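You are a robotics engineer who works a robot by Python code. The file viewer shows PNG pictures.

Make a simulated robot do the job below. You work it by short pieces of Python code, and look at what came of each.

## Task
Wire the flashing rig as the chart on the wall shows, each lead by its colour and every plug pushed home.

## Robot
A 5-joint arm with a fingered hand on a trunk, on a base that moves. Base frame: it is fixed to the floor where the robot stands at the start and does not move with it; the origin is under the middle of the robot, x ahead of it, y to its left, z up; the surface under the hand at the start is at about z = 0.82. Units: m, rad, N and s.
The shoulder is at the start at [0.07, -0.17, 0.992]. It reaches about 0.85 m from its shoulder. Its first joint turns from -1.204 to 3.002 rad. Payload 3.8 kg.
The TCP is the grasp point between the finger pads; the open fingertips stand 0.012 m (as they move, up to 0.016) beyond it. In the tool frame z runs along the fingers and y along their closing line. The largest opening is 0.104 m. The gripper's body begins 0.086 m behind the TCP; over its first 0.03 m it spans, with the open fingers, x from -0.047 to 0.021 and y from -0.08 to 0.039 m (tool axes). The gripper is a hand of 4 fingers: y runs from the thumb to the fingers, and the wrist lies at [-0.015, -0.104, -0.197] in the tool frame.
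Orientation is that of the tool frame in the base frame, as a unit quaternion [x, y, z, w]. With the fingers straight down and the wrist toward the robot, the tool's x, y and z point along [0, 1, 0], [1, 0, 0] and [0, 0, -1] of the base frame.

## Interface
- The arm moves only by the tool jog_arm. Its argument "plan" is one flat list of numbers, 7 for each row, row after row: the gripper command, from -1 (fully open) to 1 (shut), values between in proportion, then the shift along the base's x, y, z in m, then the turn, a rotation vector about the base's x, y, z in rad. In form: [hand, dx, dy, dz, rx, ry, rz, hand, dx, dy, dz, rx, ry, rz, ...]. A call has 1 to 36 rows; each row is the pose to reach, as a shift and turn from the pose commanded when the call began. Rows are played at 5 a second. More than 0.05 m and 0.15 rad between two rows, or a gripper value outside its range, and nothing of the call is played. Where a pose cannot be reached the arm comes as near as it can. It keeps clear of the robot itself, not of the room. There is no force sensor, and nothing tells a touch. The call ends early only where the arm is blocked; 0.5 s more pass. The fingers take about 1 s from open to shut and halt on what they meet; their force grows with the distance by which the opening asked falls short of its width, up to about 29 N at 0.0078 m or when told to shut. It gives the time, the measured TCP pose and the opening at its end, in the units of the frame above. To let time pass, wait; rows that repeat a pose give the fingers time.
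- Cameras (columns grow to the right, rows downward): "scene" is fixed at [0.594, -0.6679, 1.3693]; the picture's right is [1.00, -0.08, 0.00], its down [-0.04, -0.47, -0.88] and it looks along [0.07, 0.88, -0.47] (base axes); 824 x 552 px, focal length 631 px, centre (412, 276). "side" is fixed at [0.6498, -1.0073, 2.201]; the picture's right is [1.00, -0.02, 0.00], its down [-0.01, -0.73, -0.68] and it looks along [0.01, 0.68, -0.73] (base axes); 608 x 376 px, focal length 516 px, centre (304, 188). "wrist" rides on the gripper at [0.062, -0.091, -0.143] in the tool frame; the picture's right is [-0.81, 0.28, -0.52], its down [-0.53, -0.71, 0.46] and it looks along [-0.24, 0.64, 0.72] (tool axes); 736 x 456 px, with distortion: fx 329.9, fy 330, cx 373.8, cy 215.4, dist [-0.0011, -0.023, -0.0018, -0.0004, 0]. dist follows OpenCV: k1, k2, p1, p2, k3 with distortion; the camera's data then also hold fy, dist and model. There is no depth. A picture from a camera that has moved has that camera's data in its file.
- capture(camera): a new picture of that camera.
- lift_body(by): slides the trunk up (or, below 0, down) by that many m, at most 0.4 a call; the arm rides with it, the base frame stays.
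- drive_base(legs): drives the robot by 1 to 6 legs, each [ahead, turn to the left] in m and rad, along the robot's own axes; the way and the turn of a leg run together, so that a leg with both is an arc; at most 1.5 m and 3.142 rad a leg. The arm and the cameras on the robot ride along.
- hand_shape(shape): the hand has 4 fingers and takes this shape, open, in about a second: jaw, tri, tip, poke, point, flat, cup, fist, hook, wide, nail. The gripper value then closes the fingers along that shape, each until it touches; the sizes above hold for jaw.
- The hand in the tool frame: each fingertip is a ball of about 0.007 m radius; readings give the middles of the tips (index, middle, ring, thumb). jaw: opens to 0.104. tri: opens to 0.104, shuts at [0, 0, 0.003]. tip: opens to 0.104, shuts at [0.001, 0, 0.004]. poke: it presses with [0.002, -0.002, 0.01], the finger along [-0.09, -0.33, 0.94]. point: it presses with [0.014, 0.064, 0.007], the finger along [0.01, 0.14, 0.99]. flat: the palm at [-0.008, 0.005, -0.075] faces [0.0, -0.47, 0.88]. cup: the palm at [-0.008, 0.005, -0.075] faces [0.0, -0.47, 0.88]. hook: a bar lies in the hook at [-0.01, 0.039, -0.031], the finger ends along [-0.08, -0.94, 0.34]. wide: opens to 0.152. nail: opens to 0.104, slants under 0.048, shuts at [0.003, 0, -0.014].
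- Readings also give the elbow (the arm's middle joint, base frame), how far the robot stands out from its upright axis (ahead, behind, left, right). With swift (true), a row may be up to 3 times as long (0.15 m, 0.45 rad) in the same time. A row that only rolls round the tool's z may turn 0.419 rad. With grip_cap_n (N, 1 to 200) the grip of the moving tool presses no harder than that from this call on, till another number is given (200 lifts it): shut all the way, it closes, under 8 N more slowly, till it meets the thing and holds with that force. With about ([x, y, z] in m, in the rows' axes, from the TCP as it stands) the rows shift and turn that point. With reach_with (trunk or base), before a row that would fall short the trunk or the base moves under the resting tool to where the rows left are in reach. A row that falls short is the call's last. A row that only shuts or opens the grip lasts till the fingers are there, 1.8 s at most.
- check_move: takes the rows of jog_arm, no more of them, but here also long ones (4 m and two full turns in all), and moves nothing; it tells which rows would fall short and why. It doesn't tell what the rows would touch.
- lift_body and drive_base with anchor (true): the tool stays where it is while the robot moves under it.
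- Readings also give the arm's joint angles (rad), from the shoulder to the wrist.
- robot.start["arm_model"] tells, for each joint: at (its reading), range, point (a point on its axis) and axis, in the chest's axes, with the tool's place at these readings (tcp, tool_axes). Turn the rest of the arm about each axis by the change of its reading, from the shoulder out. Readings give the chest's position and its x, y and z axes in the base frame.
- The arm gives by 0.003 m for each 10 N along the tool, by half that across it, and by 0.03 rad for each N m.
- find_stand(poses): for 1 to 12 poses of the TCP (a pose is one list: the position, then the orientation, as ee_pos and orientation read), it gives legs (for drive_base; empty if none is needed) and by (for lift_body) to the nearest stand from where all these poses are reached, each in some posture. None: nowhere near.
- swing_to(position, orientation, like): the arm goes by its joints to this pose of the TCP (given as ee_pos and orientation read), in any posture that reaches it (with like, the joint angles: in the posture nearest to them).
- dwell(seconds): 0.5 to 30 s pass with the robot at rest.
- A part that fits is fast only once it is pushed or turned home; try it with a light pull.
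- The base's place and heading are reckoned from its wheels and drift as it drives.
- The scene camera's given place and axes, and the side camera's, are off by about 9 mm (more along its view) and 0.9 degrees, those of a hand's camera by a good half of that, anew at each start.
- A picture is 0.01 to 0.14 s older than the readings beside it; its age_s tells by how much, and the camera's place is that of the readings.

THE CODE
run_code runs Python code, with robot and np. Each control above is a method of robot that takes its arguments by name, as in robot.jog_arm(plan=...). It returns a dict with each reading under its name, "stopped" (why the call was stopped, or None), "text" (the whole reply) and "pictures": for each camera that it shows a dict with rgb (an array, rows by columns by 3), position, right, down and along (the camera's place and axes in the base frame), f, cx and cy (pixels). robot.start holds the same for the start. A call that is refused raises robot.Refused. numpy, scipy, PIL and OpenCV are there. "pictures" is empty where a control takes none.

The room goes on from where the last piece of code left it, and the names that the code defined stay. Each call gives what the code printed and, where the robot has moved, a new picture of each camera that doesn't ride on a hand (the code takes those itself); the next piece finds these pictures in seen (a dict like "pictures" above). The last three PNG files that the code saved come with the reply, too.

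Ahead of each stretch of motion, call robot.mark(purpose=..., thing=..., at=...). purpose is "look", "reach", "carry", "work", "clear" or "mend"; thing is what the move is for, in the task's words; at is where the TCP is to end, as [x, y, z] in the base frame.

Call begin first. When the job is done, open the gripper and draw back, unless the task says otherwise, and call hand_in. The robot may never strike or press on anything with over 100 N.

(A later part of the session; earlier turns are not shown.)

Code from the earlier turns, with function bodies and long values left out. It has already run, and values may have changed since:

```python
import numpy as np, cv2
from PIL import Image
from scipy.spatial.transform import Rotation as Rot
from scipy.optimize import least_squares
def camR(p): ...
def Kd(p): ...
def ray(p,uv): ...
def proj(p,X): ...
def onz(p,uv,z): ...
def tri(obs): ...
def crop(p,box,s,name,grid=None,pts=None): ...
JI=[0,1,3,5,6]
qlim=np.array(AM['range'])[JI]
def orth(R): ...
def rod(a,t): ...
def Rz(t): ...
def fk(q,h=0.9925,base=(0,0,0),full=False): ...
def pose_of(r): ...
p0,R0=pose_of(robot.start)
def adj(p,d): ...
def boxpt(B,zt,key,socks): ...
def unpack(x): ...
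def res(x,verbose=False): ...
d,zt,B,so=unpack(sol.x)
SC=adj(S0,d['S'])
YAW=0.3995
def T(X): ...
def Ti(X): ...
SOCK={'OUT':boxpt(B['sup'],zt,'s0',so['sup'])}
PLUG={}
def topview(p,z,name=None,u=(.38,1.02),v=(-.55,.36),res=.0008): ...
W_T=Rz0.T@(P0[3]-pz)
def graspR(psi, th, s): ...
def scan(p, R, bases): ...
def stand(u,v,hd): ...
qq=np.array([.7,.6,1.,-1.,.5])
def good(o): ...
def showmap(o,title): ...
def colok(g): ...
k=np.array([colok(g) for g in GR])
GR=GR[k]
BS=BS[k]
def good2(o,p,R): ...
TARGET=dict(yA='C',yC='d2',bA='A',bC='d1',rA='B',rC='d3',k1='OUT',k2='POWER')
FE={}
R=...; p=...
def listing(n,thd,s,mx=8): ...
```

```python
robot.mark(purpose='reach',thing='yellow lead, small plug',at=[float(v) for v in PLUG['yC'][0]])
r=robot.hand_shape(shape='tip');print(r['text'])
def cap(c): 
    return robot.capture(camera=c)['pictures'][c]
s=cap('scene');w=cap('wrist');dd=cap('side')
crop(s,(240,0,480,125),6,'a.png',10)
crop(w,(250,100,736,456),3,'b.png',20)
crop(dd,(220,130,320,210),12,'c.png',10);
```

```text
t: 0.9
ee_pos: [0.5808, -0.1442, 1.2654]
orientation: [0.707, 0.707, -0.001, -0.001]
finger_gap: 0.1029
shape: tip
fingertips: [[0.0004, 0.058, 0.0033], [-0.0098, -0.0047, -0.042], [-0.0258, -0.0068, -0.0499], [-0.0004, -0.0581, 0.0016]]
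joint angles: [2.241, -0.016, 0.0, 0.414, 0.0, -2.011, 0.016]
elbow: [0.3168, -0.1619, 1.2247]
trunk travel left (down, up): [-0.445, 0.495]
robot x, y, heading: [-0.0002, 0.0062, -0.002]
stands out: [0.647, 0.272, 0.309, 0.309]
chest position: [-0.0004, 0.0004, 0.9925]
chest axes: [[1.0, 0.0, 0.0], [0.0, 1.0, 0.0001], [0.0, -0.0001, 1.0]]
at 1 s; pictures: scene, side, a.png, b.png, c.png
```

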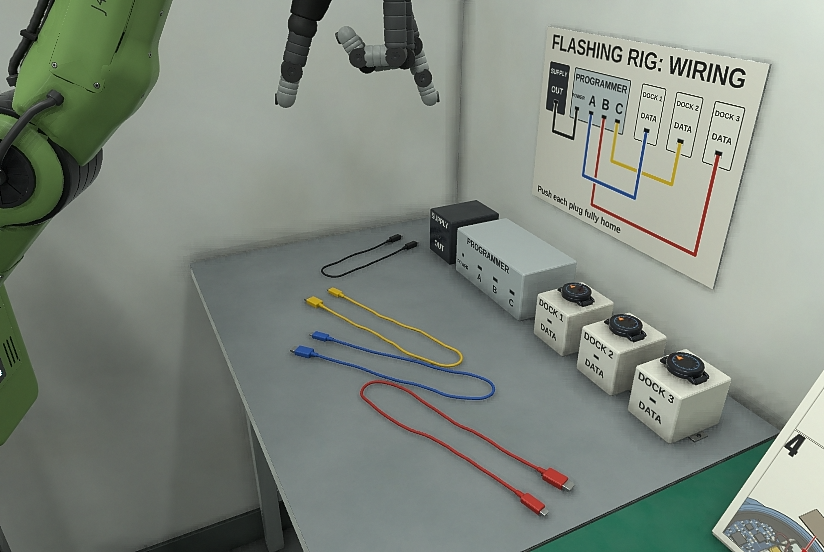

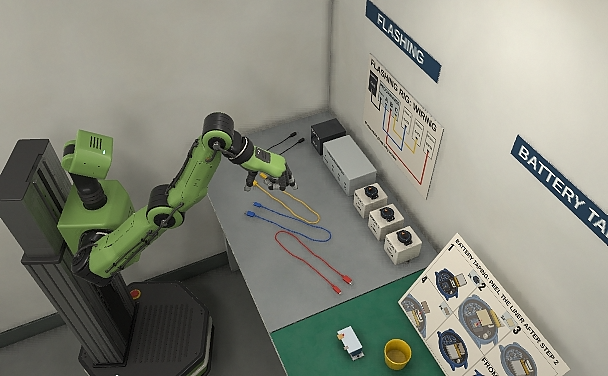

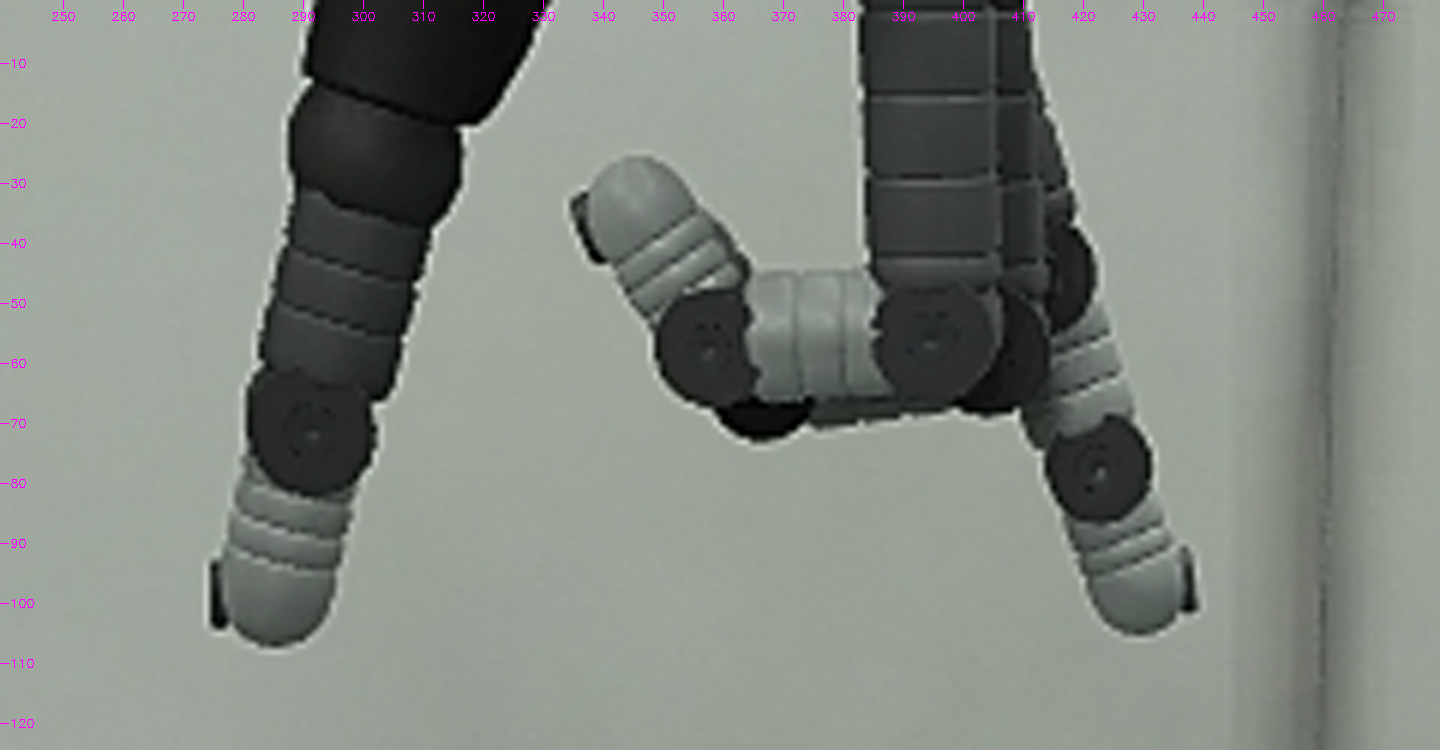

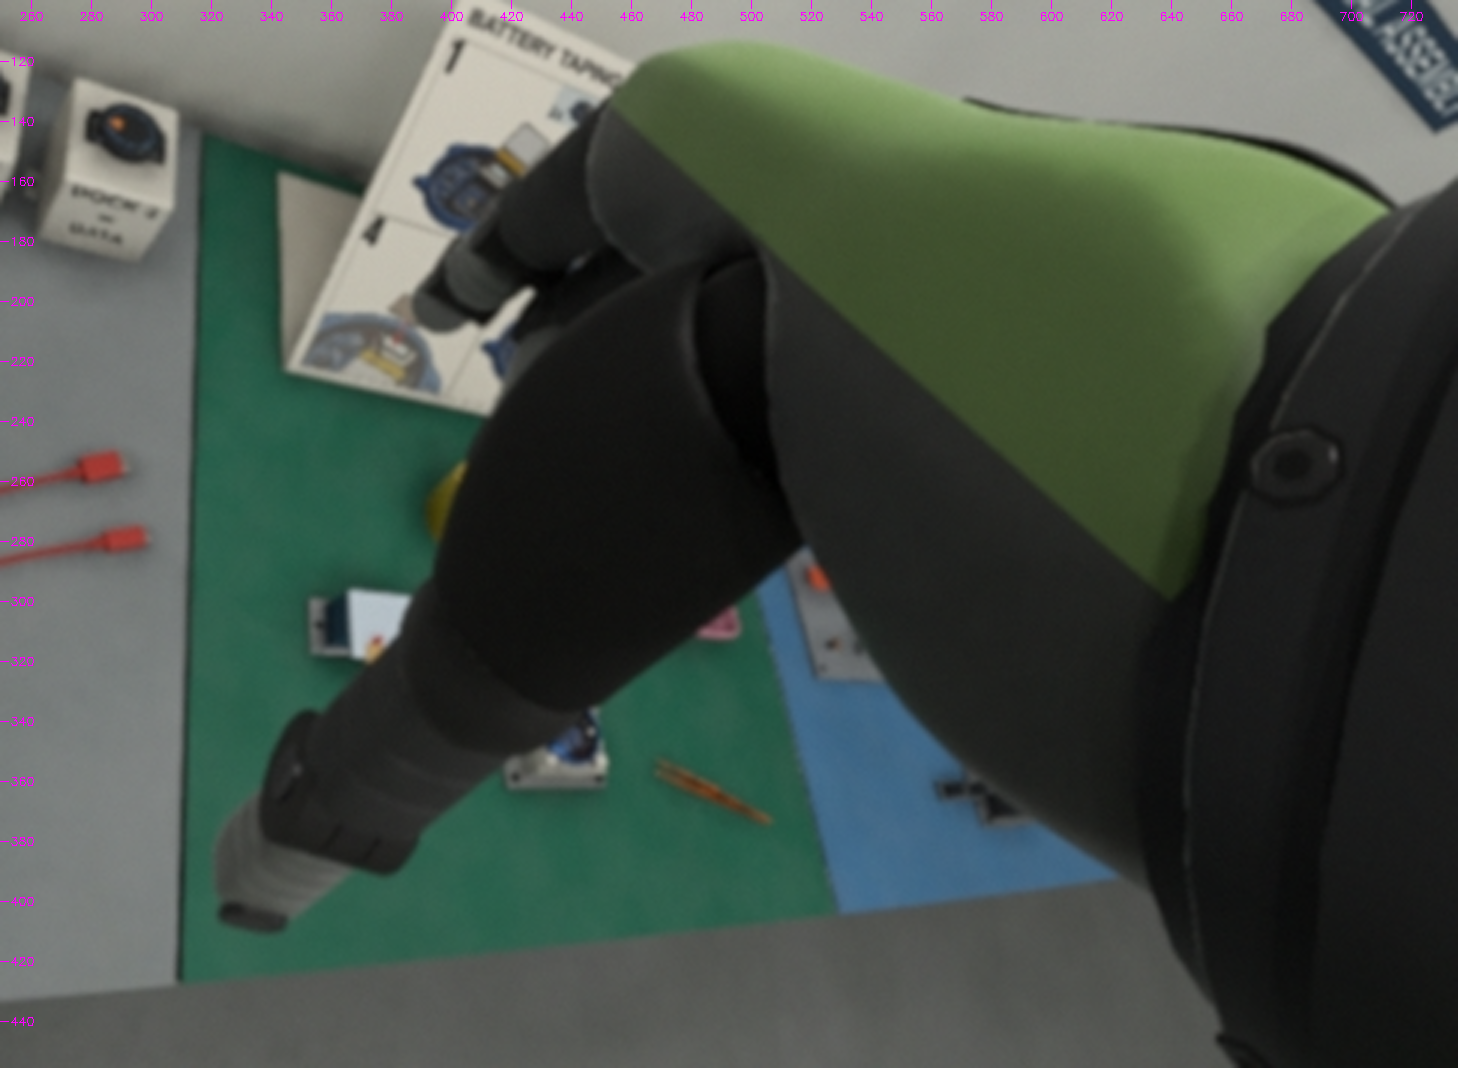

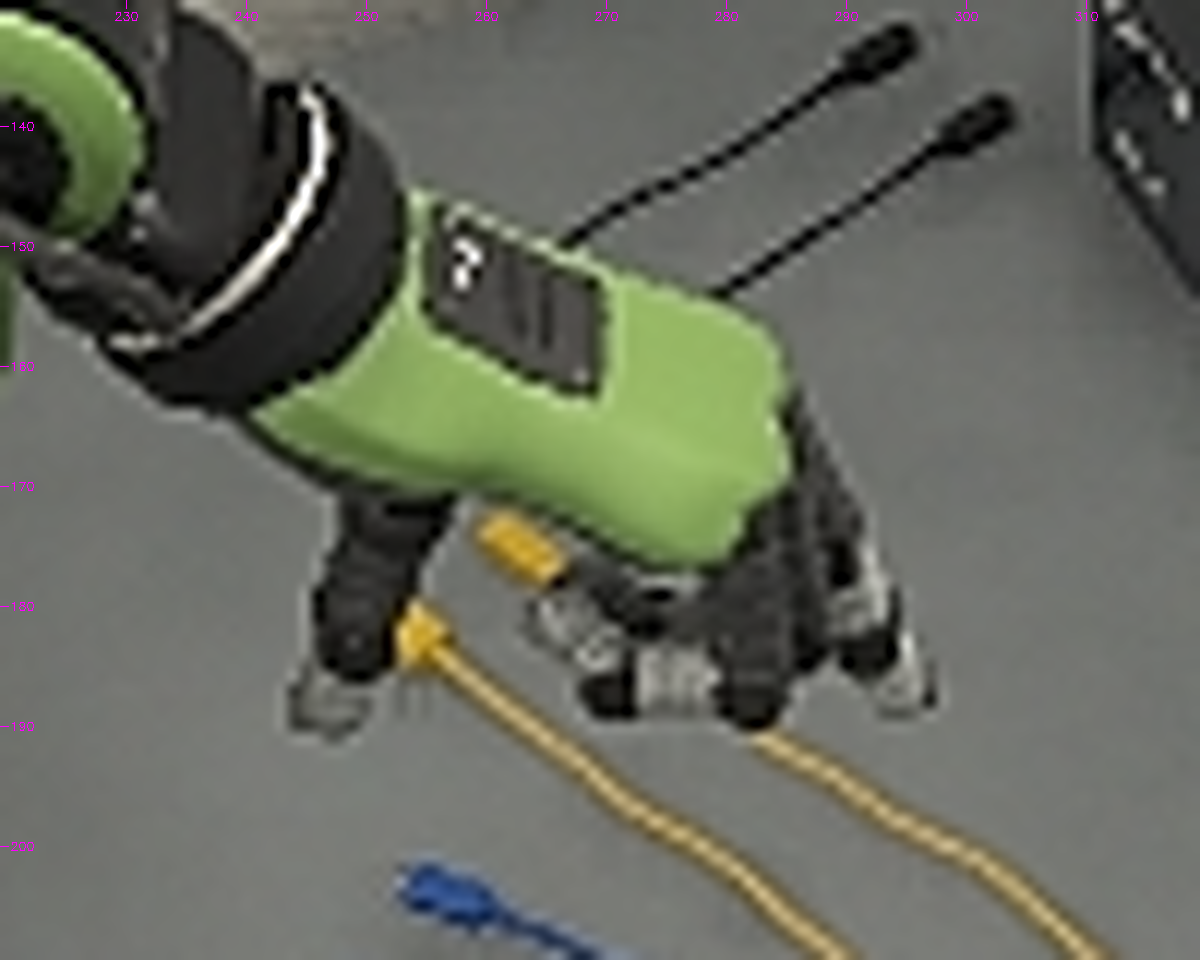

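```python
def ik(p,R,q0,h0,base=(0,0,0),freeh=True,wr=.15,it=40):
    q=np.array(q0,float);h=h0
    for _ in range(it):
        pp,RR,P,A=fk(q,h,base,True)
        e=np.r_[p-pp,wr*Rot.from_matrix(R@RR.T).as_rotvec()]
        J=np.vstack([np.cross(A,pp-P).T,wr*A.T])
        if freeh: J=np.c_[J,[0,0,1,0,0,0]]
        dq=np.linalg.solve(J.T@J+1e-8*np.eye(J.shape[1]),J.T@e);m=np.abs(dq).max()
        if m>.3: dq*=.3/m
        q+=dq[:5]
        if freeh: h+=dq[5]
        if m<1e-7: break
    pp,RR=fk(q,h,base)
    return q,h,np.linalg.norm(p-pp),np.linalg.norm(Rot.from_matrix(R@RR.T).as_rotvec())
def sols(p,R,b):
    o=scan(p,R,np.array([b]));L=[]
    for r in o:
        q,h,e1_,e2_=ik(p,R,r[2:7],r[1],b)
        if e1_<1e-4: L.append((h,q,np.minimum(q-qlim[:,0],qlim[:,1]-q).min()))
    return L
for u,v in ((.12,-.051),(.15,-.063),(.17,-.072)):
  for hd in (50,55,60,65,70):
    b=stand(u,v,np.radians(hd));row=[]
    for n in ('yC','yA','bC','bA'):
        th=np.radians(33)
        a=[x for x in sols(PLUG[n][0],graspR(PLUG[n][1],th,1),b) if x[0]>1.1];c=[x for x in sols(SOCK[TARGET[n]]-Ti([.02,0,0]),graspR(YAW,th,1),b) if x[0]>1.1]
        row.append(n+' '+','.join(f'{x[0]:.2f}({x[2]:.2f})' for x in a)+'>'+','.join(f'{x[0]:.2f}({x[2]:.2f})' for x in c))
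    print(u,hd,' | '.join(row))
for pl in ([-1,0,0,-.1,0,0,0],[-1,0,.03,-.1,0,0,0],[-1,0,.1,-.1,0,0,0],[-1,0,0,-.1,0,0,.2]):
    print(robot.check_move(plan=pl))
```

```text
0.12 50 yC 1.14(0.18)>1.41(0.32) | yA 1.15(0.04)> | bC 1.29(0.21)>1.34(0.36) | bA 1.31(0.14)>
0.12 55 yC 1.20(0.29)>1.44(0.25) | yA 1.23(0.24)>1.28(0.23) | bC 1.33(0.21)>1.39(0.27) | bA 1.34(0.14)>
0.12 60 yC 1.27(0.42)>1.46(0.20) | yA 1.35(0.48)>1.35(0.26) | bC 1.36(0.22)>1.43(0.19) | bA 1.38(0.16)>
0.12 65 yC 1.36(0.49)> | yA 1.48(0.66)>1.41(0.17) | bC 1.40(0.26)>1.46(0.13) | bA 1.41(0.20)>1.29(0.19)
0.12 70 yC 1.45(0.63)> | yA >1.45(0.11) | bC 1.44(0.32)> | bA 1.44(0.26)>1.37(0.18)
0.15 50 yC 1.11(0.05)>1.41(0.24) | yA > | bC 1.28(0.19)>1.33(0.31) | bA 1.30(0.11)>
0.15 55 yC 1.17(0.15)>1.44(0.16) | yA 1.19(0.06)>1.27(0.11) | bC 1.32(0.19)>1.38(0.21) | bA 1.34(0.12)>
0.15 60 yC 1.25(0.36)>1.47(0.10) | yA 1.36(0.50)>1.34(0.21) | bC 1.36(0.20)>1.43(0.13) | bA 1.37(0.14)>
0.15 65 yC 1.36(0.51)> | yA >1.40(0.12) | bC 1.40(0.24)>1.46(0.06) | bA 1.40(0.18)>1.28(0.06)
0.15 70 yC > | yA >1.45(0.05) | bC 1.44(0.30)> | bA 1.44(0.24)>1.36(0.14)
0.17 50 yC >1.41(0.19) | yA > | bC 1.27(0.17)>1.32(0.28) | bA 1.29(0.09)>
0.17 55 yC 1.14(0.04)>1.44(0.11) | yA >1.25(0.02) | bC 1.31(0.17)>1.38(0.18) | bA 1.33(0.10)>
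0.17 60 yC 1.23(0.25)>1.47(0.05) | yA 1.38(0.53)>1.33(0.19) | bC 1.35(0.19)>1.42(0.09) | bA 1.36(0.12)>
0.17 65 yC 1.37(0.53)> | yA >1.39(0.09) | bC 1.39(0.23)>1.46(0.02) | bA 1.40(0.16)>
0.17 70 yC > | yA >1.44(0.02) | bC 1.44(0.29)> | bA 1.44(0.23)>1.35(0.12)
{'stopped': None, 'text': 'would fall short: row 1 (row 1: joint 4 at its end (1 is at the shoulder); short by 0.098 m and 0.0 rad; the last pose is in reach with the trunk moved by -0.1 m; with reach_with the robot looks for a place from which the rows are in reach)\nfingertips at the last pose, as now bent (base frame): [[0.639, -0.144, 1.163], [0.577, -0.154, 1.208], [0.573, -0.17, 1.216], [0.522, -0.145, 1.164]]', 'would fall short': 'row 1 (row 1: joint 4 at its end (1 is at the shoulder); short by 0.098 m and 0.0 rad; the last pose is in reach with the trunk moved by -0.1 m; with reach_with the robot looks for a place from which the rows are in reach)', 'fingertips at the last pose, as now bent (base frame)': [[0.639, -0.144, 1.163], [0.577, -0.154, 1.208], [0.573, -0.17, 1.216], [0.522, -0.145, 1.164]], 'pictures': {}}
{'stopped': None, 'text': 'would fall short: row 1 (row 1: joint 4 at its end (1 is at the shoulder); short by 0.103 m and 0.0 rad; the last pose is in reach with the trunk moved by -0.1 m; with reach_with the robot looks for a place from which the rows are in reach)\nfingertips at the last pose, as now bent (base frame): [[0.639, -0.114, 1.163], [0.577, -0.124, 1.208], [0.573, -0.14, 1.216], [0.522, -0.115, 1.164]]', 'would fall short': 'row 1 (row 1: joint 4 at its end (1 is at the shoulder); short by 0.103 m and 0.0 rad; the last pose is in reach with the trunk moved by -0.1 m; with reach_with the robot looks for a place from which the rows are in reach)', 'fingertips at the last pose, as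 now bent (base frame)': [[0.639, -0.114, 1.163], [0.577, -0.124, 1.208], [0.573, -0.14, 1.216], [0.522, -0.115, 1.164]], 'pictures': {}}
{'stopped': None, 'text': 'would fall short: row 1 (row 1: joint 4 at its end (1 is at the shoulder); short by 0.139 m and 0.0 rad; no clear posture reaches the last pose from here; with reach_with the robot looks for a place from which the rows are in reach)\nfingertips at the last pose, as now bent (base frame): [[0.639, -0.044, 1.163], [0.577, -0.054, 1.208], [0.573, -0.07, 1.216], [0.522, -0.045, 1.164]]', 'would fall short': 'row 1 (row 1: joint 4 at its end (1 is at the shoulder); short by 0.139 m and 0.0 rad; no clear posture reaches the last pose from here; with reach_with the robot looks for a place from which the rows are in reach)', 'fingertips at the last pose, as now bent (base frame)': [[0.639, -0.044, 1.163], [0.577, -0.054, 1.208], [0.573, -0.07, 1.216], [0.522, -0.045, 1.164]], 'pictures': {}}
{'stopped': None, 'text': 'would fall short: row 1 (row 1: joint 4 at its end (1 is at the shoulder); short by 0.098 m and 0.209 rad; no clear posture reaches the last pose from here; with reach_with the robot looks for a place from which the rows are in reach)\nfingertips at the last pose, as now bent (base frame): [[0.637, -0.132, 1.163], [0.578, -0.154, 1.208], [0.578, -0.171, 1.216], [0.523, -0.156, 1.164]]', 'would fall short': 'row 1 (row 1: joint 4 at its end (1 is at the shoulder); short by 0.098 m and 0.209 rad; no clear posture reaches the last pose from here; with reach_with the robot looks for a place from which the rows are in reach)', 'fingertips at the last pose, as now bent (base frame)': [[0.637, -0.132, 1.163], [0.578, -0.154, 1.208], [0.578, -0.171, 1.216], [0.523, -0.156, 1.164]], 'pictures': {}}
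at 1 s; pictures: scene, side
```

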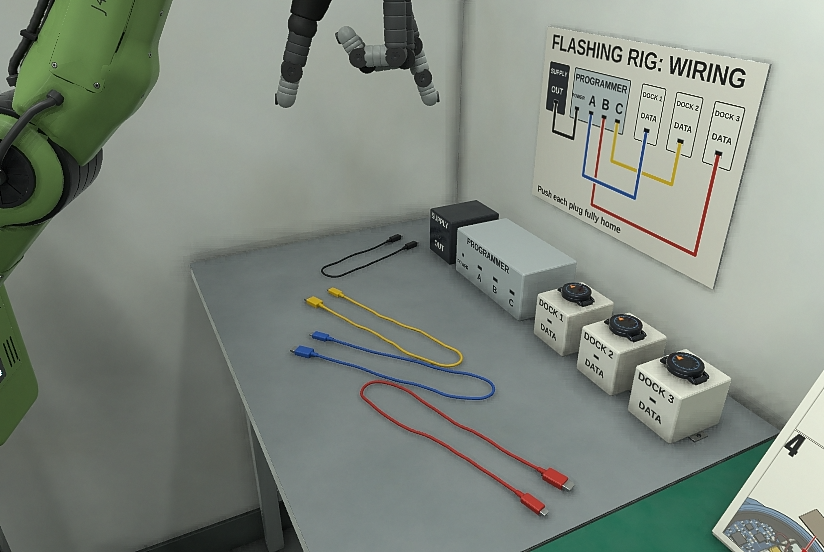

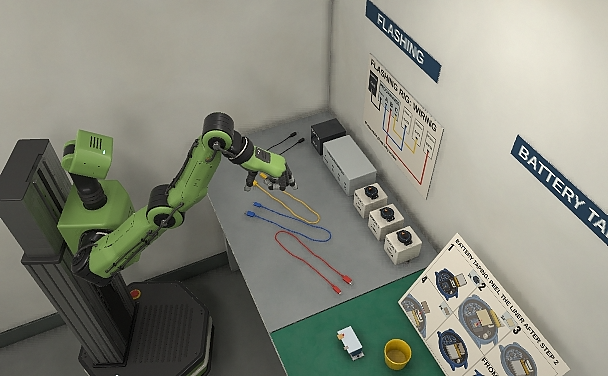

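```python
LAST=r
def upd(r):
    global LAST
    if 'ee_pos' in r: LAST=r
    return r
def state(r=None):
    r=r or LAST
    c=np.array(r['chest position']);ax=np.array(r['chest axes'])
    return np.array(r['joint angles'])[JI],c[2],np.array([c[0],c[1],np.arctan2(ax[0][1],ax[0][0])])
def gv(gap): return float(np.clip(1-2*gap/.104,-1,1))
def ang(R1,R2): return np.linalg.norm(Rot.from_matrix(R1@R2.T).as_rotvec())
def timed(fn,dp=.035,dr=.12,N=200,nmin=2,ease=True):
    ts=np.linspace(0,1,N+1);P=[fn(t) for t in ts]
    c=np.r_[0,np.cumsum([max(np.linalg.norm(P[i+1][0]-P[i][0])/dp,ang(P[i+1][1],P[i][1])/dr,1e-9) for i in range(N)])]
    n=max(nmin,int(np.ceil(c[-1]))+(2 if ease and c[-1]>2 else 0))
    w=np.ones(n)
    if ease and n>4: w[0]=w[-1]=.35;w[1]=w[-2]=.75
    s=np.cumsum(w)/w.sum()*c[-1]
    return [float(np.interp(x,c,ts)) for x in s]
def mkplan(poses,grips,ref):
    pl=[]
    for (p,R),g in zip(poses,grips): pl+=[float(g),*map(float,p-ref[0]),*map(float,Rot.from_matrix(R@ref[1].T).as_rotvec())]
    return pl
TH=np.radians(32)
ST1=stand(.12,-.051,np.radians(61.5));print(ST1)
for n in ('yC','yA','bC'):
    print(n,sols(PLUG[n][0],graspR(PLUG[n][1],TH,1),ST1),sols(SOCK[TARGET[n]]-Ti([.02,0,0]),graspR(YAW,TH,1),ST1))
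hg,qg,_=sols(PLUG['yC'][0],graspR(PLUG['yC'][1],TH,1),ST1)[0]
H1=hg+.07
qa,_,e1_,e2_=ik(p0,R0,[1.3,0,1.3,-1.9,0],H1,freeh=False);print(qa,e1_,e2_,H1)
for t in np.linspace(0,1,11):
    p,R,P,A=fk(qa+(qg-qa)*t,H1,full=True);print(round(t,1),T(p),'wrist',T(P[3]),'elbow',T(P[2]))
for a in np.linspace(0,ST1[2],7):
    p,R,P,A=fk(qg,H1,(ST1[0],ST1[1],a),full=True);print(round(a,1),T(p),'wrist',T(P[3]),'elbow',T(P[2]))
```

```text
[ 0.1304 -0.0003  1.4729]
yC [(np.float64(1.2911831224980932), array([-0.7182,  0.9768,  1.979 , -0.4556,  1.8166]), np.float64(0.43374784365054586))] []
yA [(np.float64(1.3871651687271538), array([-0.6265,  0.5706,  1.747 , -0.3188,  1.4411]), np.float64(0.5254003740969108))] [(np.float64(1.376566793151749), array([-0.0773,  0.7548,  1.2272, -1.5044,  2.7551]), np.float64(0.24684314080805114))]
bC [(np.float64(1.3764249897362628), array([-0.9184,  0.8236,  1.6688,  0.1361,  1.4543]), np.float64(0.23355077666140134))] [(np.float64(1.4465037863682166), array([-0.1472,  0.7426,  0.8926, -1.1186,  2.8042]), np.float64(0.19773044050512034))]
[ 0.9869 -0.0192  1.8715 -2.2157  0.0077] 0.0007753800343067868 0.018016436692112364 1.3611831224980933
0.0 [ 0.4787 -0.3595  1.2654] wrist [ 0.3757 -0.3367  1.4627] elbow [ 0.277  -0.2938  1.1988]
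0.1 [ 0.4758 -0.4048  1.1999] wrist [ 0.3723 -0.3656  1.3943] elbow [ 0.2338 -0.3122  1.151 ]
0.2 [ 0.4599 -0.4466  1.1381] wrist [ 0.3572 -0.3888  1.3282] elbow [ 0.1819 -0.3267  1.1123]
0.3 [ 0.4338 -0.4828  1.083 ] wrist [ 0.332  -0.4065  1.2669] elbow [ 0.1239 -0.338   1.0846]
0.4 [ 0.401  -0.5116  1.0363] wrist [ 0.2985 -0.4192  1.2123] elbow [ 0.0628 -0.3469  1.0693]
0.5 [ 0.3651 -0.5312  0.9983] wrist [ 0.2588 -0.4277  1.1657] elbow [ 0.0018 -0.3545  1.0666]
0.6 [ 0.329  -0.5405  0.9681] wrist [ 0.2152 -0.4327  1.1277] elbow [-0.056  -0.3618  1.0761]
0.7 [ 0.2941 -0.5385  0.9441] wrist [ 0.1697 -0.4347  1.0984] elbow [-0.1077 -0.3697  1.0964]
0.8 [ 0.2607 -0.5247  0.9246] wrist [ 0.1243 -0.4346  1.0773] elbow [-0.151  -0.3788  1.1254]
0.9 [ 0.2274 -0.4996  0.9087] wrist [ 0.0805 -0.4326  1.0635] elbow [-0.184  -0.3897  1.1605]
1.0 [ 0.1926 -0.4641  0.8966] wrist [ 0.0394 -0.4293  1.0557] elbow [-0.2057 -0.4026  1.1987]
0.0 [ 0.3126 -0.5151  0.8966] wrist [ 0.1594 -0.4803  1.0557] elbow [-0.0857 -0.4536  1.1987]
0.2 [ 0.4196 -0.4543  0.8966] wrist [ 0.2625 -0.4579  1.0557] elbow [ 0.0183 -0.4915  1.1987]
0.5 [ 0.5087 -0.3694  0.8966] wrist [ 0.3571 -0.411   1.0557] elbow [ 0.1284 -0.503   1.1987]
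0.7 [ 0.5744 -0.2654  0.8966] wrist [ 0.4375 -0.3426  1.0557] elbow [ 0.238  -0.4874  1.1987]
1.0 [ 0.6129 -0.1486  0.8966] wrist [ 0.4989 -0.2567  1.0557] elbow [ 0.3405 -0.4457  1.1987]
1.2 [ 0.6218 -0.0259  0.8966] wrist [ 0.5375 -0.1585  1.0557] elbow [ 0.4298 -0.3802  1.1987]
1.5 [0.6007 0.0953 0.8966] wrist [ 0.5511 -0.0538  1.0557] elbow [ 0.5005 -0.2951  1.1987]
at 1 s; pictures: none, as the robot has not moved
```

```python
def ik5(p,R,q0,h,base,w=(1,1,1),it=40):
    # trunk fixed: position exact, turn error shared by weights about the tool's axes
    q=np.array(q0,float);Wm=np.diag(w)@R.T*.01
    for _ in range(it):
        pp,RR,P,A=fk(q,h,base,True)
        e=np.r_[p-pp,Wm@Rot.from_matrix(R@RR.T).as_rotvec()]
        J=np.vstack([np.cross(A,pp-P).T,Wm@A.T])
        dq=np.linalg.solve(J.T@J+1e-12*np.eye(5),J.T@e);m=np.abs(dq).max()
        if m>.2: dq*=.2/m
        q+=dq
        if m<1e-7: break
    pp,RR=fk(q,h,base)
    return q,np.linalg.norm(p-pp),np.degrees(R.T@Rot.from_matrix(RR@R.T).as_rotvec())
def margin(q): return np.minimum(q-qlim[:,0],qlim[:,1]-q).min()
ST1=stand(.12,-.051,np.radians(59))
for n in ('yC','yA','bC'):
    print(n,sols(PLUG[n][0],graspR(PLUG[n][1],TH,1),ST1),sols(SOCK[TARGET[n]]-Ti([.02,0,0]),graspR(YAW,TH,1),ST1))
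Rg=graspR(PLUG['yC'][1],TH,1)
hg,qg,_=sols(PLUG['yC'][0],Rg,ST1)[0]
qh,e,eo=ik5(PLUG['yC'][0]+[0,0,.085],Rg,qg,hg,ST1);print(hg,qh,e,eo,margin(qh))
robot.mark(purpose='reach',thing='yellow lead, small plug',at=[float(v) for v in PLUG['yC'][0]])
r=upd(robot.lift_body(by=float(hg-state()[1])));print(r['text'])
q,h,b=state();print(fk(q,h,b)[0])
fn=lambda t: fk(q+(qh-q)*t,h,b)
ts=timed(fn,.045,.14);print(len(ts))
plan=mkplan([fn(t) for t in ts],[-1+(gv(.03)+1)*t for t in ts],pose_of(LAST))
print(robot.check_move(plan=plan)['text'])
for t in ts[::3]: print(T(fn(t)[0]))
```

```text
yC [(np.float64(1.2507791288321506), array([-0.7406,  1.1318,  2.098 , -0.5351,  1.9426]), np.float64(0.4112763928599309))] [(np.float64(1.4656973121957892), array([-0.123 ,  0.7593,  0.5701, -0.7844,  2.7549]), np.float64(0.24708025215867213))]
yA [(np.float64(1.3195314629855328), array([-0.6946,  0.7272,  2.0027, -0.4993,  1.5716]), np.float64(0.45736806718404355))] [(np.float64(1.3459930187596758), array([-0.0561,  0.7705,  1.3367, -1.5992,  2.7073]), np.float64(0.29471169527695507))]
bC [(np.float64(1.3579491248671567), array([-0.9323,  0.8849,  1.7481,  0.0857,  1.4816]), np.float64(0.2195899270221523))] [(np.float64(1.4283183154524723), array([-0.1491,  0.7555,  1.003 , -1.1982,  2.7733]), np.float64(0.22870134470900538))]
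1.2507791288321506 [-0.7549  1.4339  2.4391 -1.0958  2.2256] 0.012459219039623274 [-7.3126 -9.0234  5.3425] 0.07419438213432716
t: 4.4
ee_pos: [0.5792, -0.1452, 1.5243]
orientation: [0.707, 0.707, -0.001, -0.001]
finger_gap: 0.1038
shape: tip
fingertips: [[0.0013, 0.058, 0.0015], [-0.009, -0.0033, -0.0467], [-0.0255, -0.0067, -0.0555], [0.0002, -0.0601, 0.0022]]
joint angles: [2.239, -0.016, 0.0, 0.419, 0.0, -2.011, 0.016]
elbow: [0.3153, -0.1673, 1.481]
trunk travel left (down, up): [-0.703, 0.237]
robot x, y, heading: [-0.0002, 0.0062, -0.002]
stands out: [0.648, 0.272, 0.309, 0.309]
chest position: [-0.0004, -0.0009, 1.2501]
chest axes: [[1.0, 0.0, 0.0004], [0.0, 1.0, 0.0001], [-0.0004, -0.0001, 1.0]]
[ 0.5804 -0.1456  1.5238]
26
every row is in reach
fingertips at the last pose, as now bent (base frame): [[0.419, -0.364, 0.91], [0.353, -0.34, 0.947], [0.338, -0.351, 0.947], [0.334, -0.284, 0.901]]
[ 0.4842 -0.3709  1.5148]
[ 0.5184 -0.4563  1.4354]
[ 0.5256 -0.5452  1.3374]
[ 0.4996 -0.6265  1.2361]
[ 0.4393 -0.6966  1.1414]
[ 0.3442 -0.7463  1.0646]
[ 0.2643 -0.6915  1.0071]
[ 0.2524 -0.5712  0.9521]
[ 0.2239 -0.4602  0.9113]
at 4 s; pictures: scene, side
```

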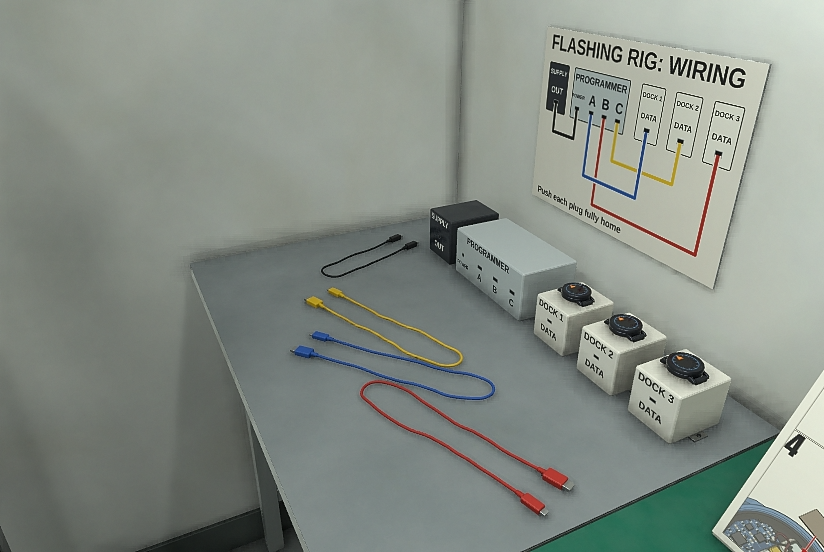

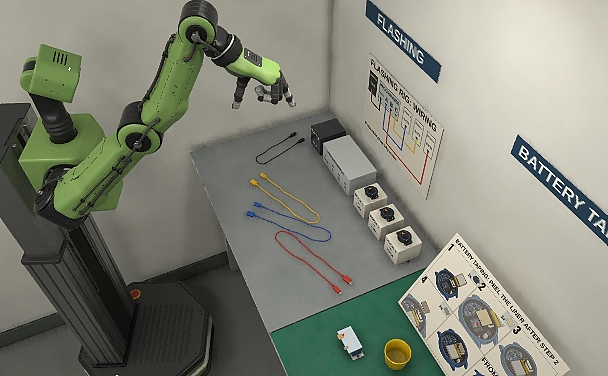

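```python
LO=qlim[:,0]+.04;HI=qlim[:,1]-.04
def ik5(p,R,q0,h,base,w=(1,1,1)):
    Wm=np.diag(w)@R.T*.004
    def f(q):
        pp,RR=fk(q,h,base);return np.r_[p-pp,Wm@Rot.from_matrix(R@RR.T).as_rotvec()]*1e3
    q=least_squares(f,np.clip(q0,LO+1e-6,HI-1e-6),bounds=(LO,HI),xtol=1e-10,ftol=1e-12,max_nfev=300).x
    pp,RR=fk(q,h,base)
    return q,np.linalg.norm(p-pp),np.degrees(R.T@Rot.from_matrix(RR@R.T).as_rotvec())
def near(p,qr,h,base,lam=.03,wq=np.array([1,1,1,1,1.])):
    q=qr.copy()
    for _ in range(30):
        pp,RR,P,A=fk(q,h,base,True);J=np.cross(A,pp-P).T
        W2=np.diag((lam*wq)**2)
        dq=np.linalg.solve(J.T@J+W2,J.T@(p-pp)+W2@(qr-q));q=q+dq*min(1,.2/max(np.abs(dq).max(),1e-9))
        if np.abs(dq).max()<1e-6: break
    return q
from scipy.interpolate import CubicSpline
def qpath(qa,qb,h,base,via=None,lam=.05,n=13):
    # joint path whose TCP follows a straight line (or a Bezier curve through control points via)
    pa,pb=fk(qa,h,base)[0],fk(qb,h,base)[0];C=[pa]+list(via or [])+[pb];ts=np.linspace(0,1,n);Q=[]
    for t in ts:
        c=list(C)
        while len(c)>1: c=[a+(b_-a)*t for a,b_ in zip(c[:-1],c[1:])]
        Q.append(qa if t==0 else qb if t==1 else np.clip(near(c[0],qa+(qb-qa)*t,h,base,lam),LO,HI))
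    return CubicSpline(ts,np.array(Q))
q,h,b=state()
qh,e,eo=ik5(PLUG['yC'][0]+[0,0,.06],Rg,qg,h,ST1);print(qh,e,eo,margin(qh))
sp=qpath(q,qh,h,b,lam=.15)
fn=lambda t: fk(sp(t),h,b)
ts=timed(fn,.045,.14);print(len(ts))
plan=mkplan([fn(t) for t in ts],[-1+(gv(.03)+1)*t for t in ts],pose_of(LAST))
print(robot.check_move(plan=plan)['text'])
for t in ts[::2]:
    p,R,P,A=fk(sp(t),h,b,True);print(T(p),sp(t),T(P[2]))
```

```text
[-0.8142  1.4947  2.3633 -0.9947  2.2938] 2.149171068606714e-05 [-4.6377 -9.6347  5.8947] 0.15001870263263895
22
every row is in reach
fingertips at the last pose, as now bent (base frame): [[0.417, -0.375, 0.887], [0.352, -0.353, 0.926], [0.338, -0.364, 0.928], [0.331, -0.296, 0.883]]
[ 0.4856 -0.367   1.519 ] [ 2.2123 -0.0073  0.4451 -1.9962  0.0524] [ 0.2331 -0.2806  1.4771]
[ 0.5154 -0.4052  1.4819] [ 2.0521  0.0418  0.6061 -1.9646  0.2371] [ 0.2567 -0.3087  1.4335]
[ 0.534  -0.4506  1.4238] [ 1.8229  0.1057  0.8689 -1.9697  0.4478] [ 0.2783 -0.3413  1.3631]
[ 0.5322 -0.4928  1.3598] [ 1.5448  0.1795  1.2308 -1.9637  0.6546] [ 0.2826 -0.37    1.2711]
[ 0.4961 -0.5049  1.2997] [ 1.2134  0.2575  1.7196 -1.9593  0.8561] [ 0.2571 -0.3873  1.163 ]
[ 0.445  -0.4993  1.2342] [ 0.8043  0.3779  2.1659 -1.7779  1.0252] [ 0.1774 -0.3958  1.0526]
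[ 0.3879 -0.4615  1.1822] [ 0.3856  0.5579  2.4864 -1.5271  1.2225] [ 0.0529 -0.4024  0.9944]
[ 0.3573 -0.4798  1.1047] [ 0.0679  0.815   2.4668 -1.3181  1.4605] [-0.0566 -0.4293  1.0198]
[ 0.3153 -0.4709  1.0294] [-0.2392  1.0487  2.4735 -1.2014  1.713 ] [-0.1272 -0.4507  1.0787]
[ 0.2685 -0.4582  0.9577] [-0.5272  1.2661  2.4466 -1.1005  1.9873] [-0.1519 -0.4724  1.1473]
[ 0.222  -0.4572  0.8978] [-0.7641  1.4527  2.3772 -1.0131  2.2383] [-0.1393 -0.4922  1.2008]
at 4 s; pictures: scene, side
```

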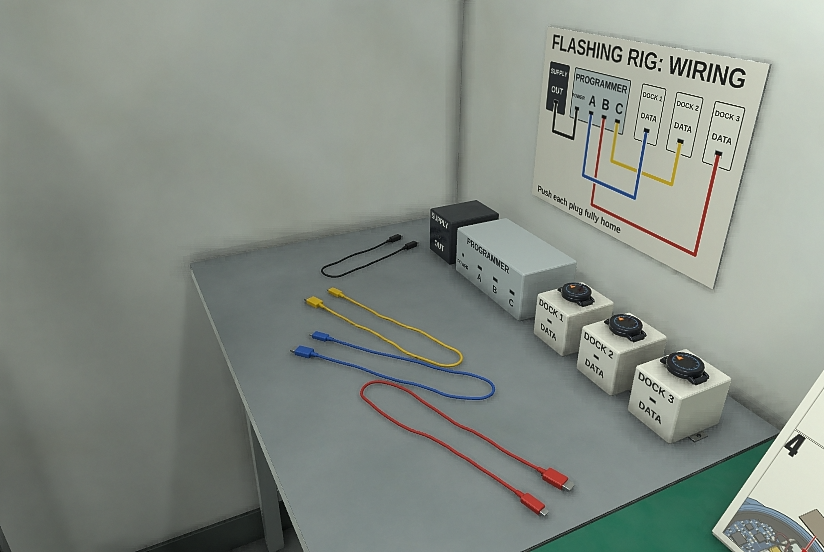

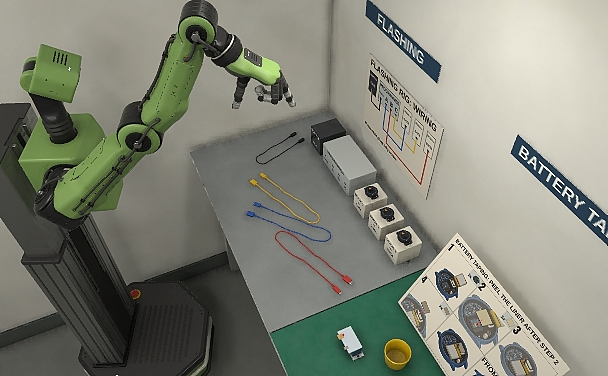

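```python
sp=qpath(q,qh,h,b,lam=.22)
fn=lambda t: fk(sp(t),h,b)
ts=timed(fn,.045,.14);print(len(ts),min(margin(sp(t)) for t in ts[2:]))
plan=mkplan([fn(t) for t in ts],[-1+(gv(.03)+1)*t for t in ts],pose_of(LAST))
c=robot.check_move(plan=plan)['text'];print(c)
assert c.startswith('every')
r=upd(robot.jog_arm(plan=plan));print(r['text']);print(fn(1)[0],qh)
q,h,b=state();print(fk(q,h,b)[0],np.degrees(ang(fk(q,h,b)[1],pose_of(r)[1])),np.degrees(ang(fn(1)[1],pose_of(r)[1])))
w1=cap('wrist');Image.fromarray(w1['rgb']).resize((1472,912),Image.BICUBIC).save('a.png')
```

```text
22 0.01991947847810782
every row is in reach
fingertips at the last pose, as now bent (base frame): [[0.417, -0.375, 0.887], [0.352, -0.353, 0.926], [0.338, -0.364, 0.928], [0.331, -0.296, 0.883]]
t: 9.5
ee_pos: [0.3738, -0.3378, 0.8873]
orientation: [0.898, 0.393, 0.185, -0.067]
finger_gap: 0.0285
shape: tip
fingertips: [[-0.0003, 0.0221, 0.0042], [-0.009, -0.0033, -0.0467], [-0.0255, -0.0067, -0.0555], [0.0002, -0.0227, 0.0034]]
joint angles: [-0.815, 1.499, 0.0, 2.361, 0.0, -0.991, 2.299]
elbow: [0.0745, -0.5083, 1.2127]
joints allow a turn about the tool's z of: [0.0, 0.0]
trunk travel left (down, up): [-0.703, 0.237]
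robot x, y, heading: [-0.0002, 0.0062, -0.002]
stands out: [0.408, 0.272, 0.309, 0.579]
chest position: [0.0001, -0.0004, 1.2506]
chest axes: [[1.0, 0.0, -0.0002], [0.0, 1.0, 0.0002], [0.0002, -0.0002, 1.0]]
[ 0.3726 -0.3375  0.8865] [-0.8142  1.4947  2.3633 -0.9947  2.2938]
[ 0.3738 -0.3373  0.8871] 0.14532510296264547 0.21458300781116976
at 10 s; pictures: scene, side, a.png
```

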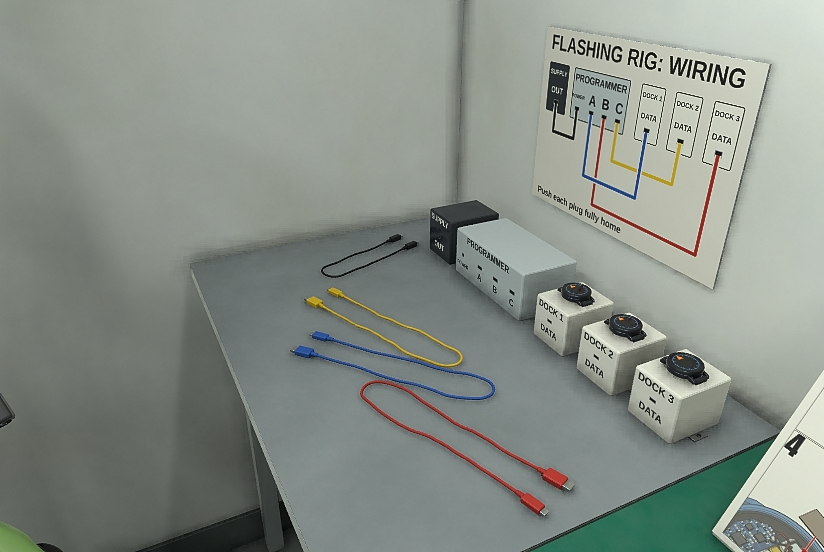

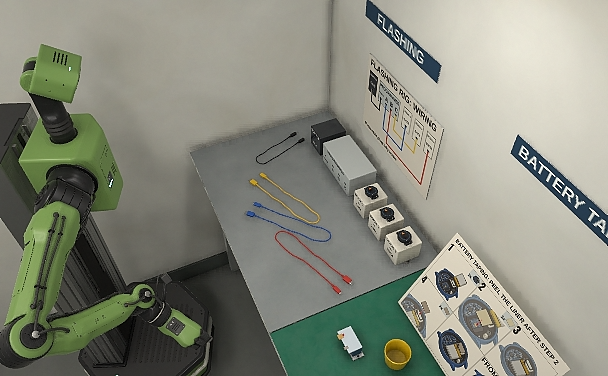

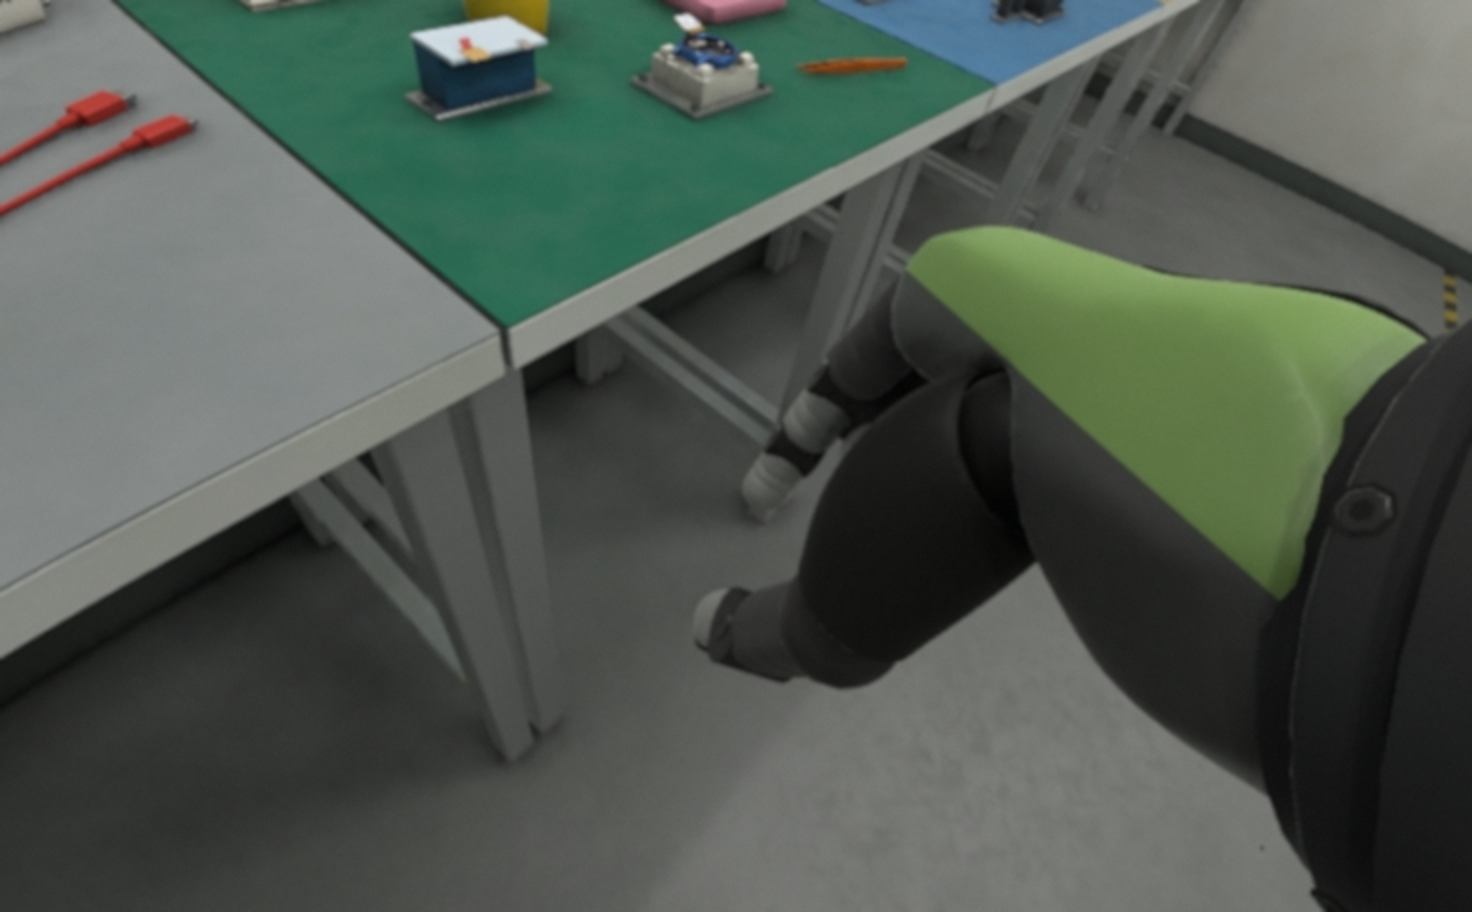

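```python
DW=d['W'].copy()
W1=adj(w1,DW)
print(proj(W1,[PLUG['rA'][0],PLUG['rC'][0],Ti([.392,-.499,zt])]))
print(tri([(W1,(49,52)),(SC,(554.8,475.5))]),tri([(W1,(81.5,63)),(SC,(532.5,501))]))
r1=LAST
r=upd(robot.drive_base(legs=[[0.1304,0],[0,float(ST1[2])]]));print(r['text'])
print(T(r['ee_pos']),state(),ST1)
w2=cap('wrist');r2=LAST;Image.fromarray(w2['rgb']).resize((1472,912),Image.BICUBIC).save('a.png')
```

```text
[[ 48.4808  52.9875]
 [ 82.7275  63.9739]
 [252.8845 164.6758]]
(array([ 0.79  , -0.1374,  0.8277]), [array([0.1, 0. ]), array([ 0. , -0.1])]) (array([ 0.7558, -0.1717,  0.8272]), [array([0.6, 0.4]), array([ 0. , -0.6])])
t: 14.6
ee_pos: [0.5166, 0.3235, 0.8864]
orientation: [0.42, 0.886, 0.095, -0.171]
finger_gap: 0.0285
shape: tip
fingertips: [[-0.0003, 0.0221, 0.0042], [-0.009, -0.0033, -0.0467], [-0.0255, -0.0067, -0.0555], [0.0002, -0.0227, 0.0034]]
joint angles: [-0.815, 1.497, 0.0, 2.361, 0.0, -0.991, 2.297]
elbow: [0.6425, 0.0041, 1.2101]
trunk travel left (down, up): [-0.703, 0.237]
robot x, y, heading: [0.1328, -0.001, 1.436]
stands out: [0.407, 0.272, 0.309, 0.579]
chest position: [0.1325, -0.0009, 1.2498]
chest axes: [[0.1381, 0.9904, 0.0], [-0.9904, 0.1381, 0.0002], [0.0002, 0.0, 1.0]]
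[0.6017 0.0971 0.8864] (array([-0.815,  1.497,  2.361, -0.991,  2.297]), np.float64(1.2498), array([ 0.1325, -0.0009,  1.4323])) [ 0.1304 -0.0003  1.4292]
at 15 s; pictures: scene, side, a.png
```

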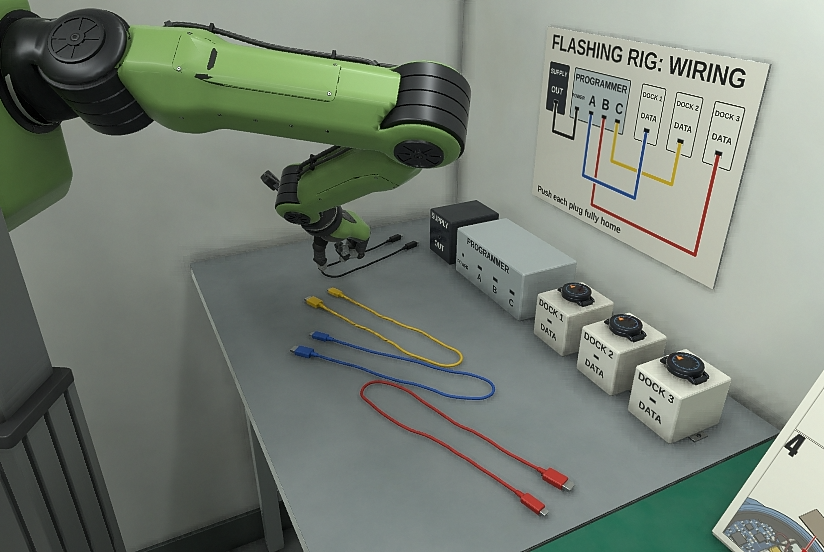

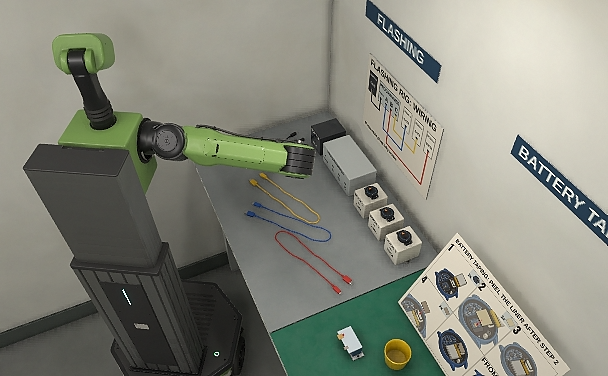

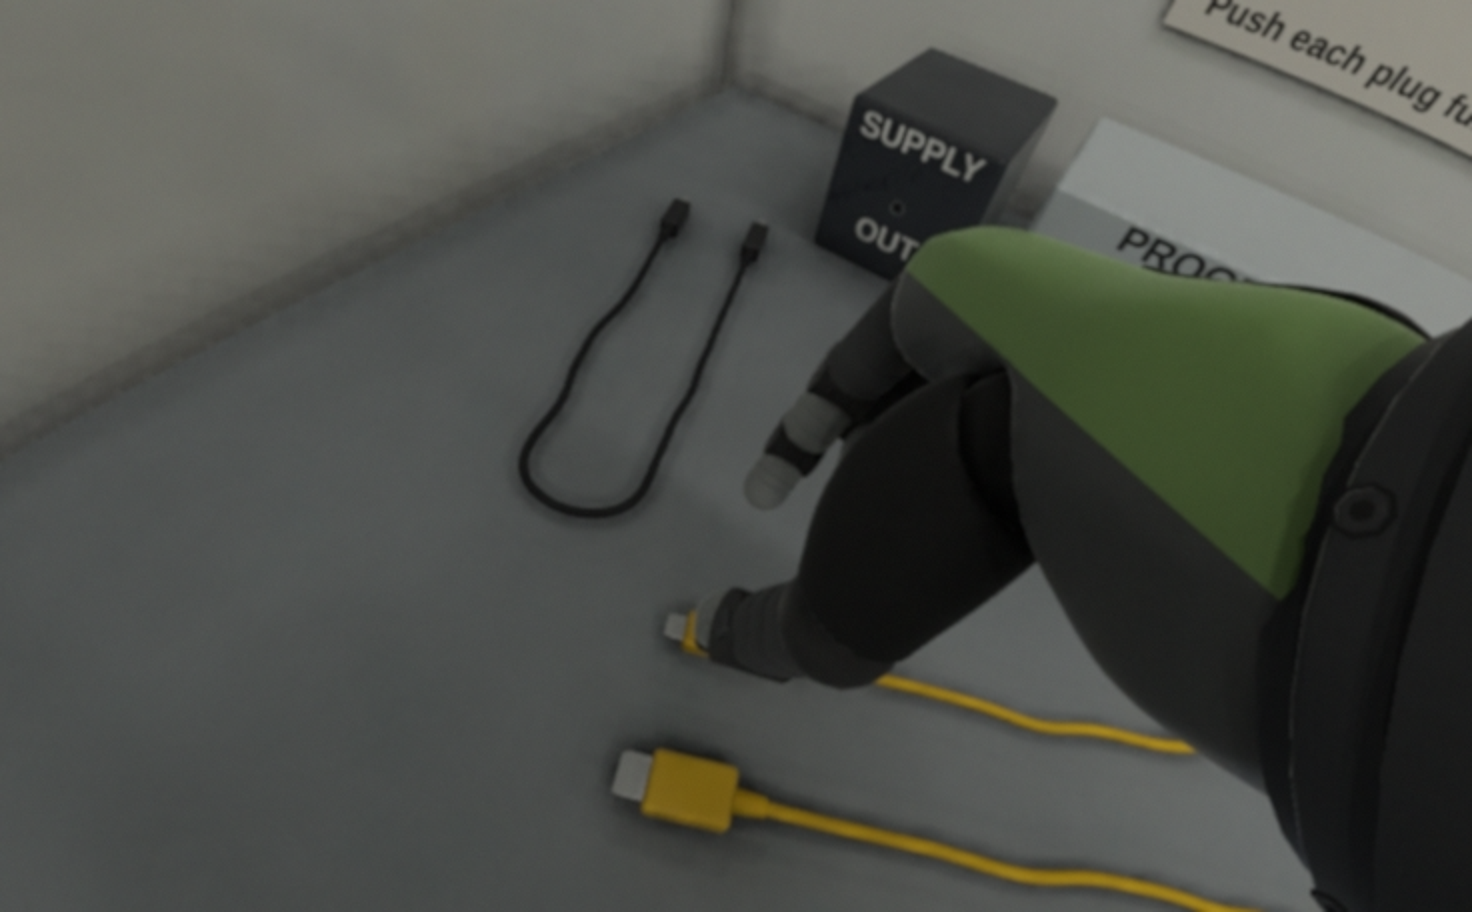

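```python
W2=adj(w2,DW)
def corners(n,L,Wd,z):
    c,a=PLUG[n];f=np.array([np.cos(a),np.sin(a),0]);l=np.array([-f[1],f[0],0]);c=np.r_[c[:2],z]
    return [c+f*L/2*i+l*Wd/2*j for i in (-1,1) for j in (-1,1)]
pts=proj(W2,corners('yA',.025,.016,zt+.009)+corners('yC',.024,.0125,zt+.009))
crop(w2,(290,280,410,430),8,'a.png',10,pts)
pts=proj(W2,[boxpt(B['sup'],zt,k,so['sup']) for k in ('FTL','FTR','BTL','BTR','FBL','s0')]+[boxpt(B['pr'],zt,k,so['pr']) for k in ('FTL','BTL')]+[PLUG['k1'][0],PLUG['k2'][0]])
im=crop(w2,(320,10,580,150),6,None,10,pts);Image.fromarray(np.clip(im*1.8,0,255).astype(np.uint8)).save('b.png')
p,R=pose_of(LAST);tips=p+np.array(LAST['fingertips'])@R.T
s2=cap('scene')
im=crop(s2,(295,215,425,310),10,None,10,proj(SC,tips));Image.fromarray(np.clip(im*1.4,0,255).astype(np.uint8)).save('c.png')
print(proj(W2,tips))
```

```text
[[382.3022 245.8885]
 [444.9912 256.2713]
 [487.4288 274.5957]
 [359.0125 313.8003]]
at 15 s; pictures: a.png, b.png, c.png
```

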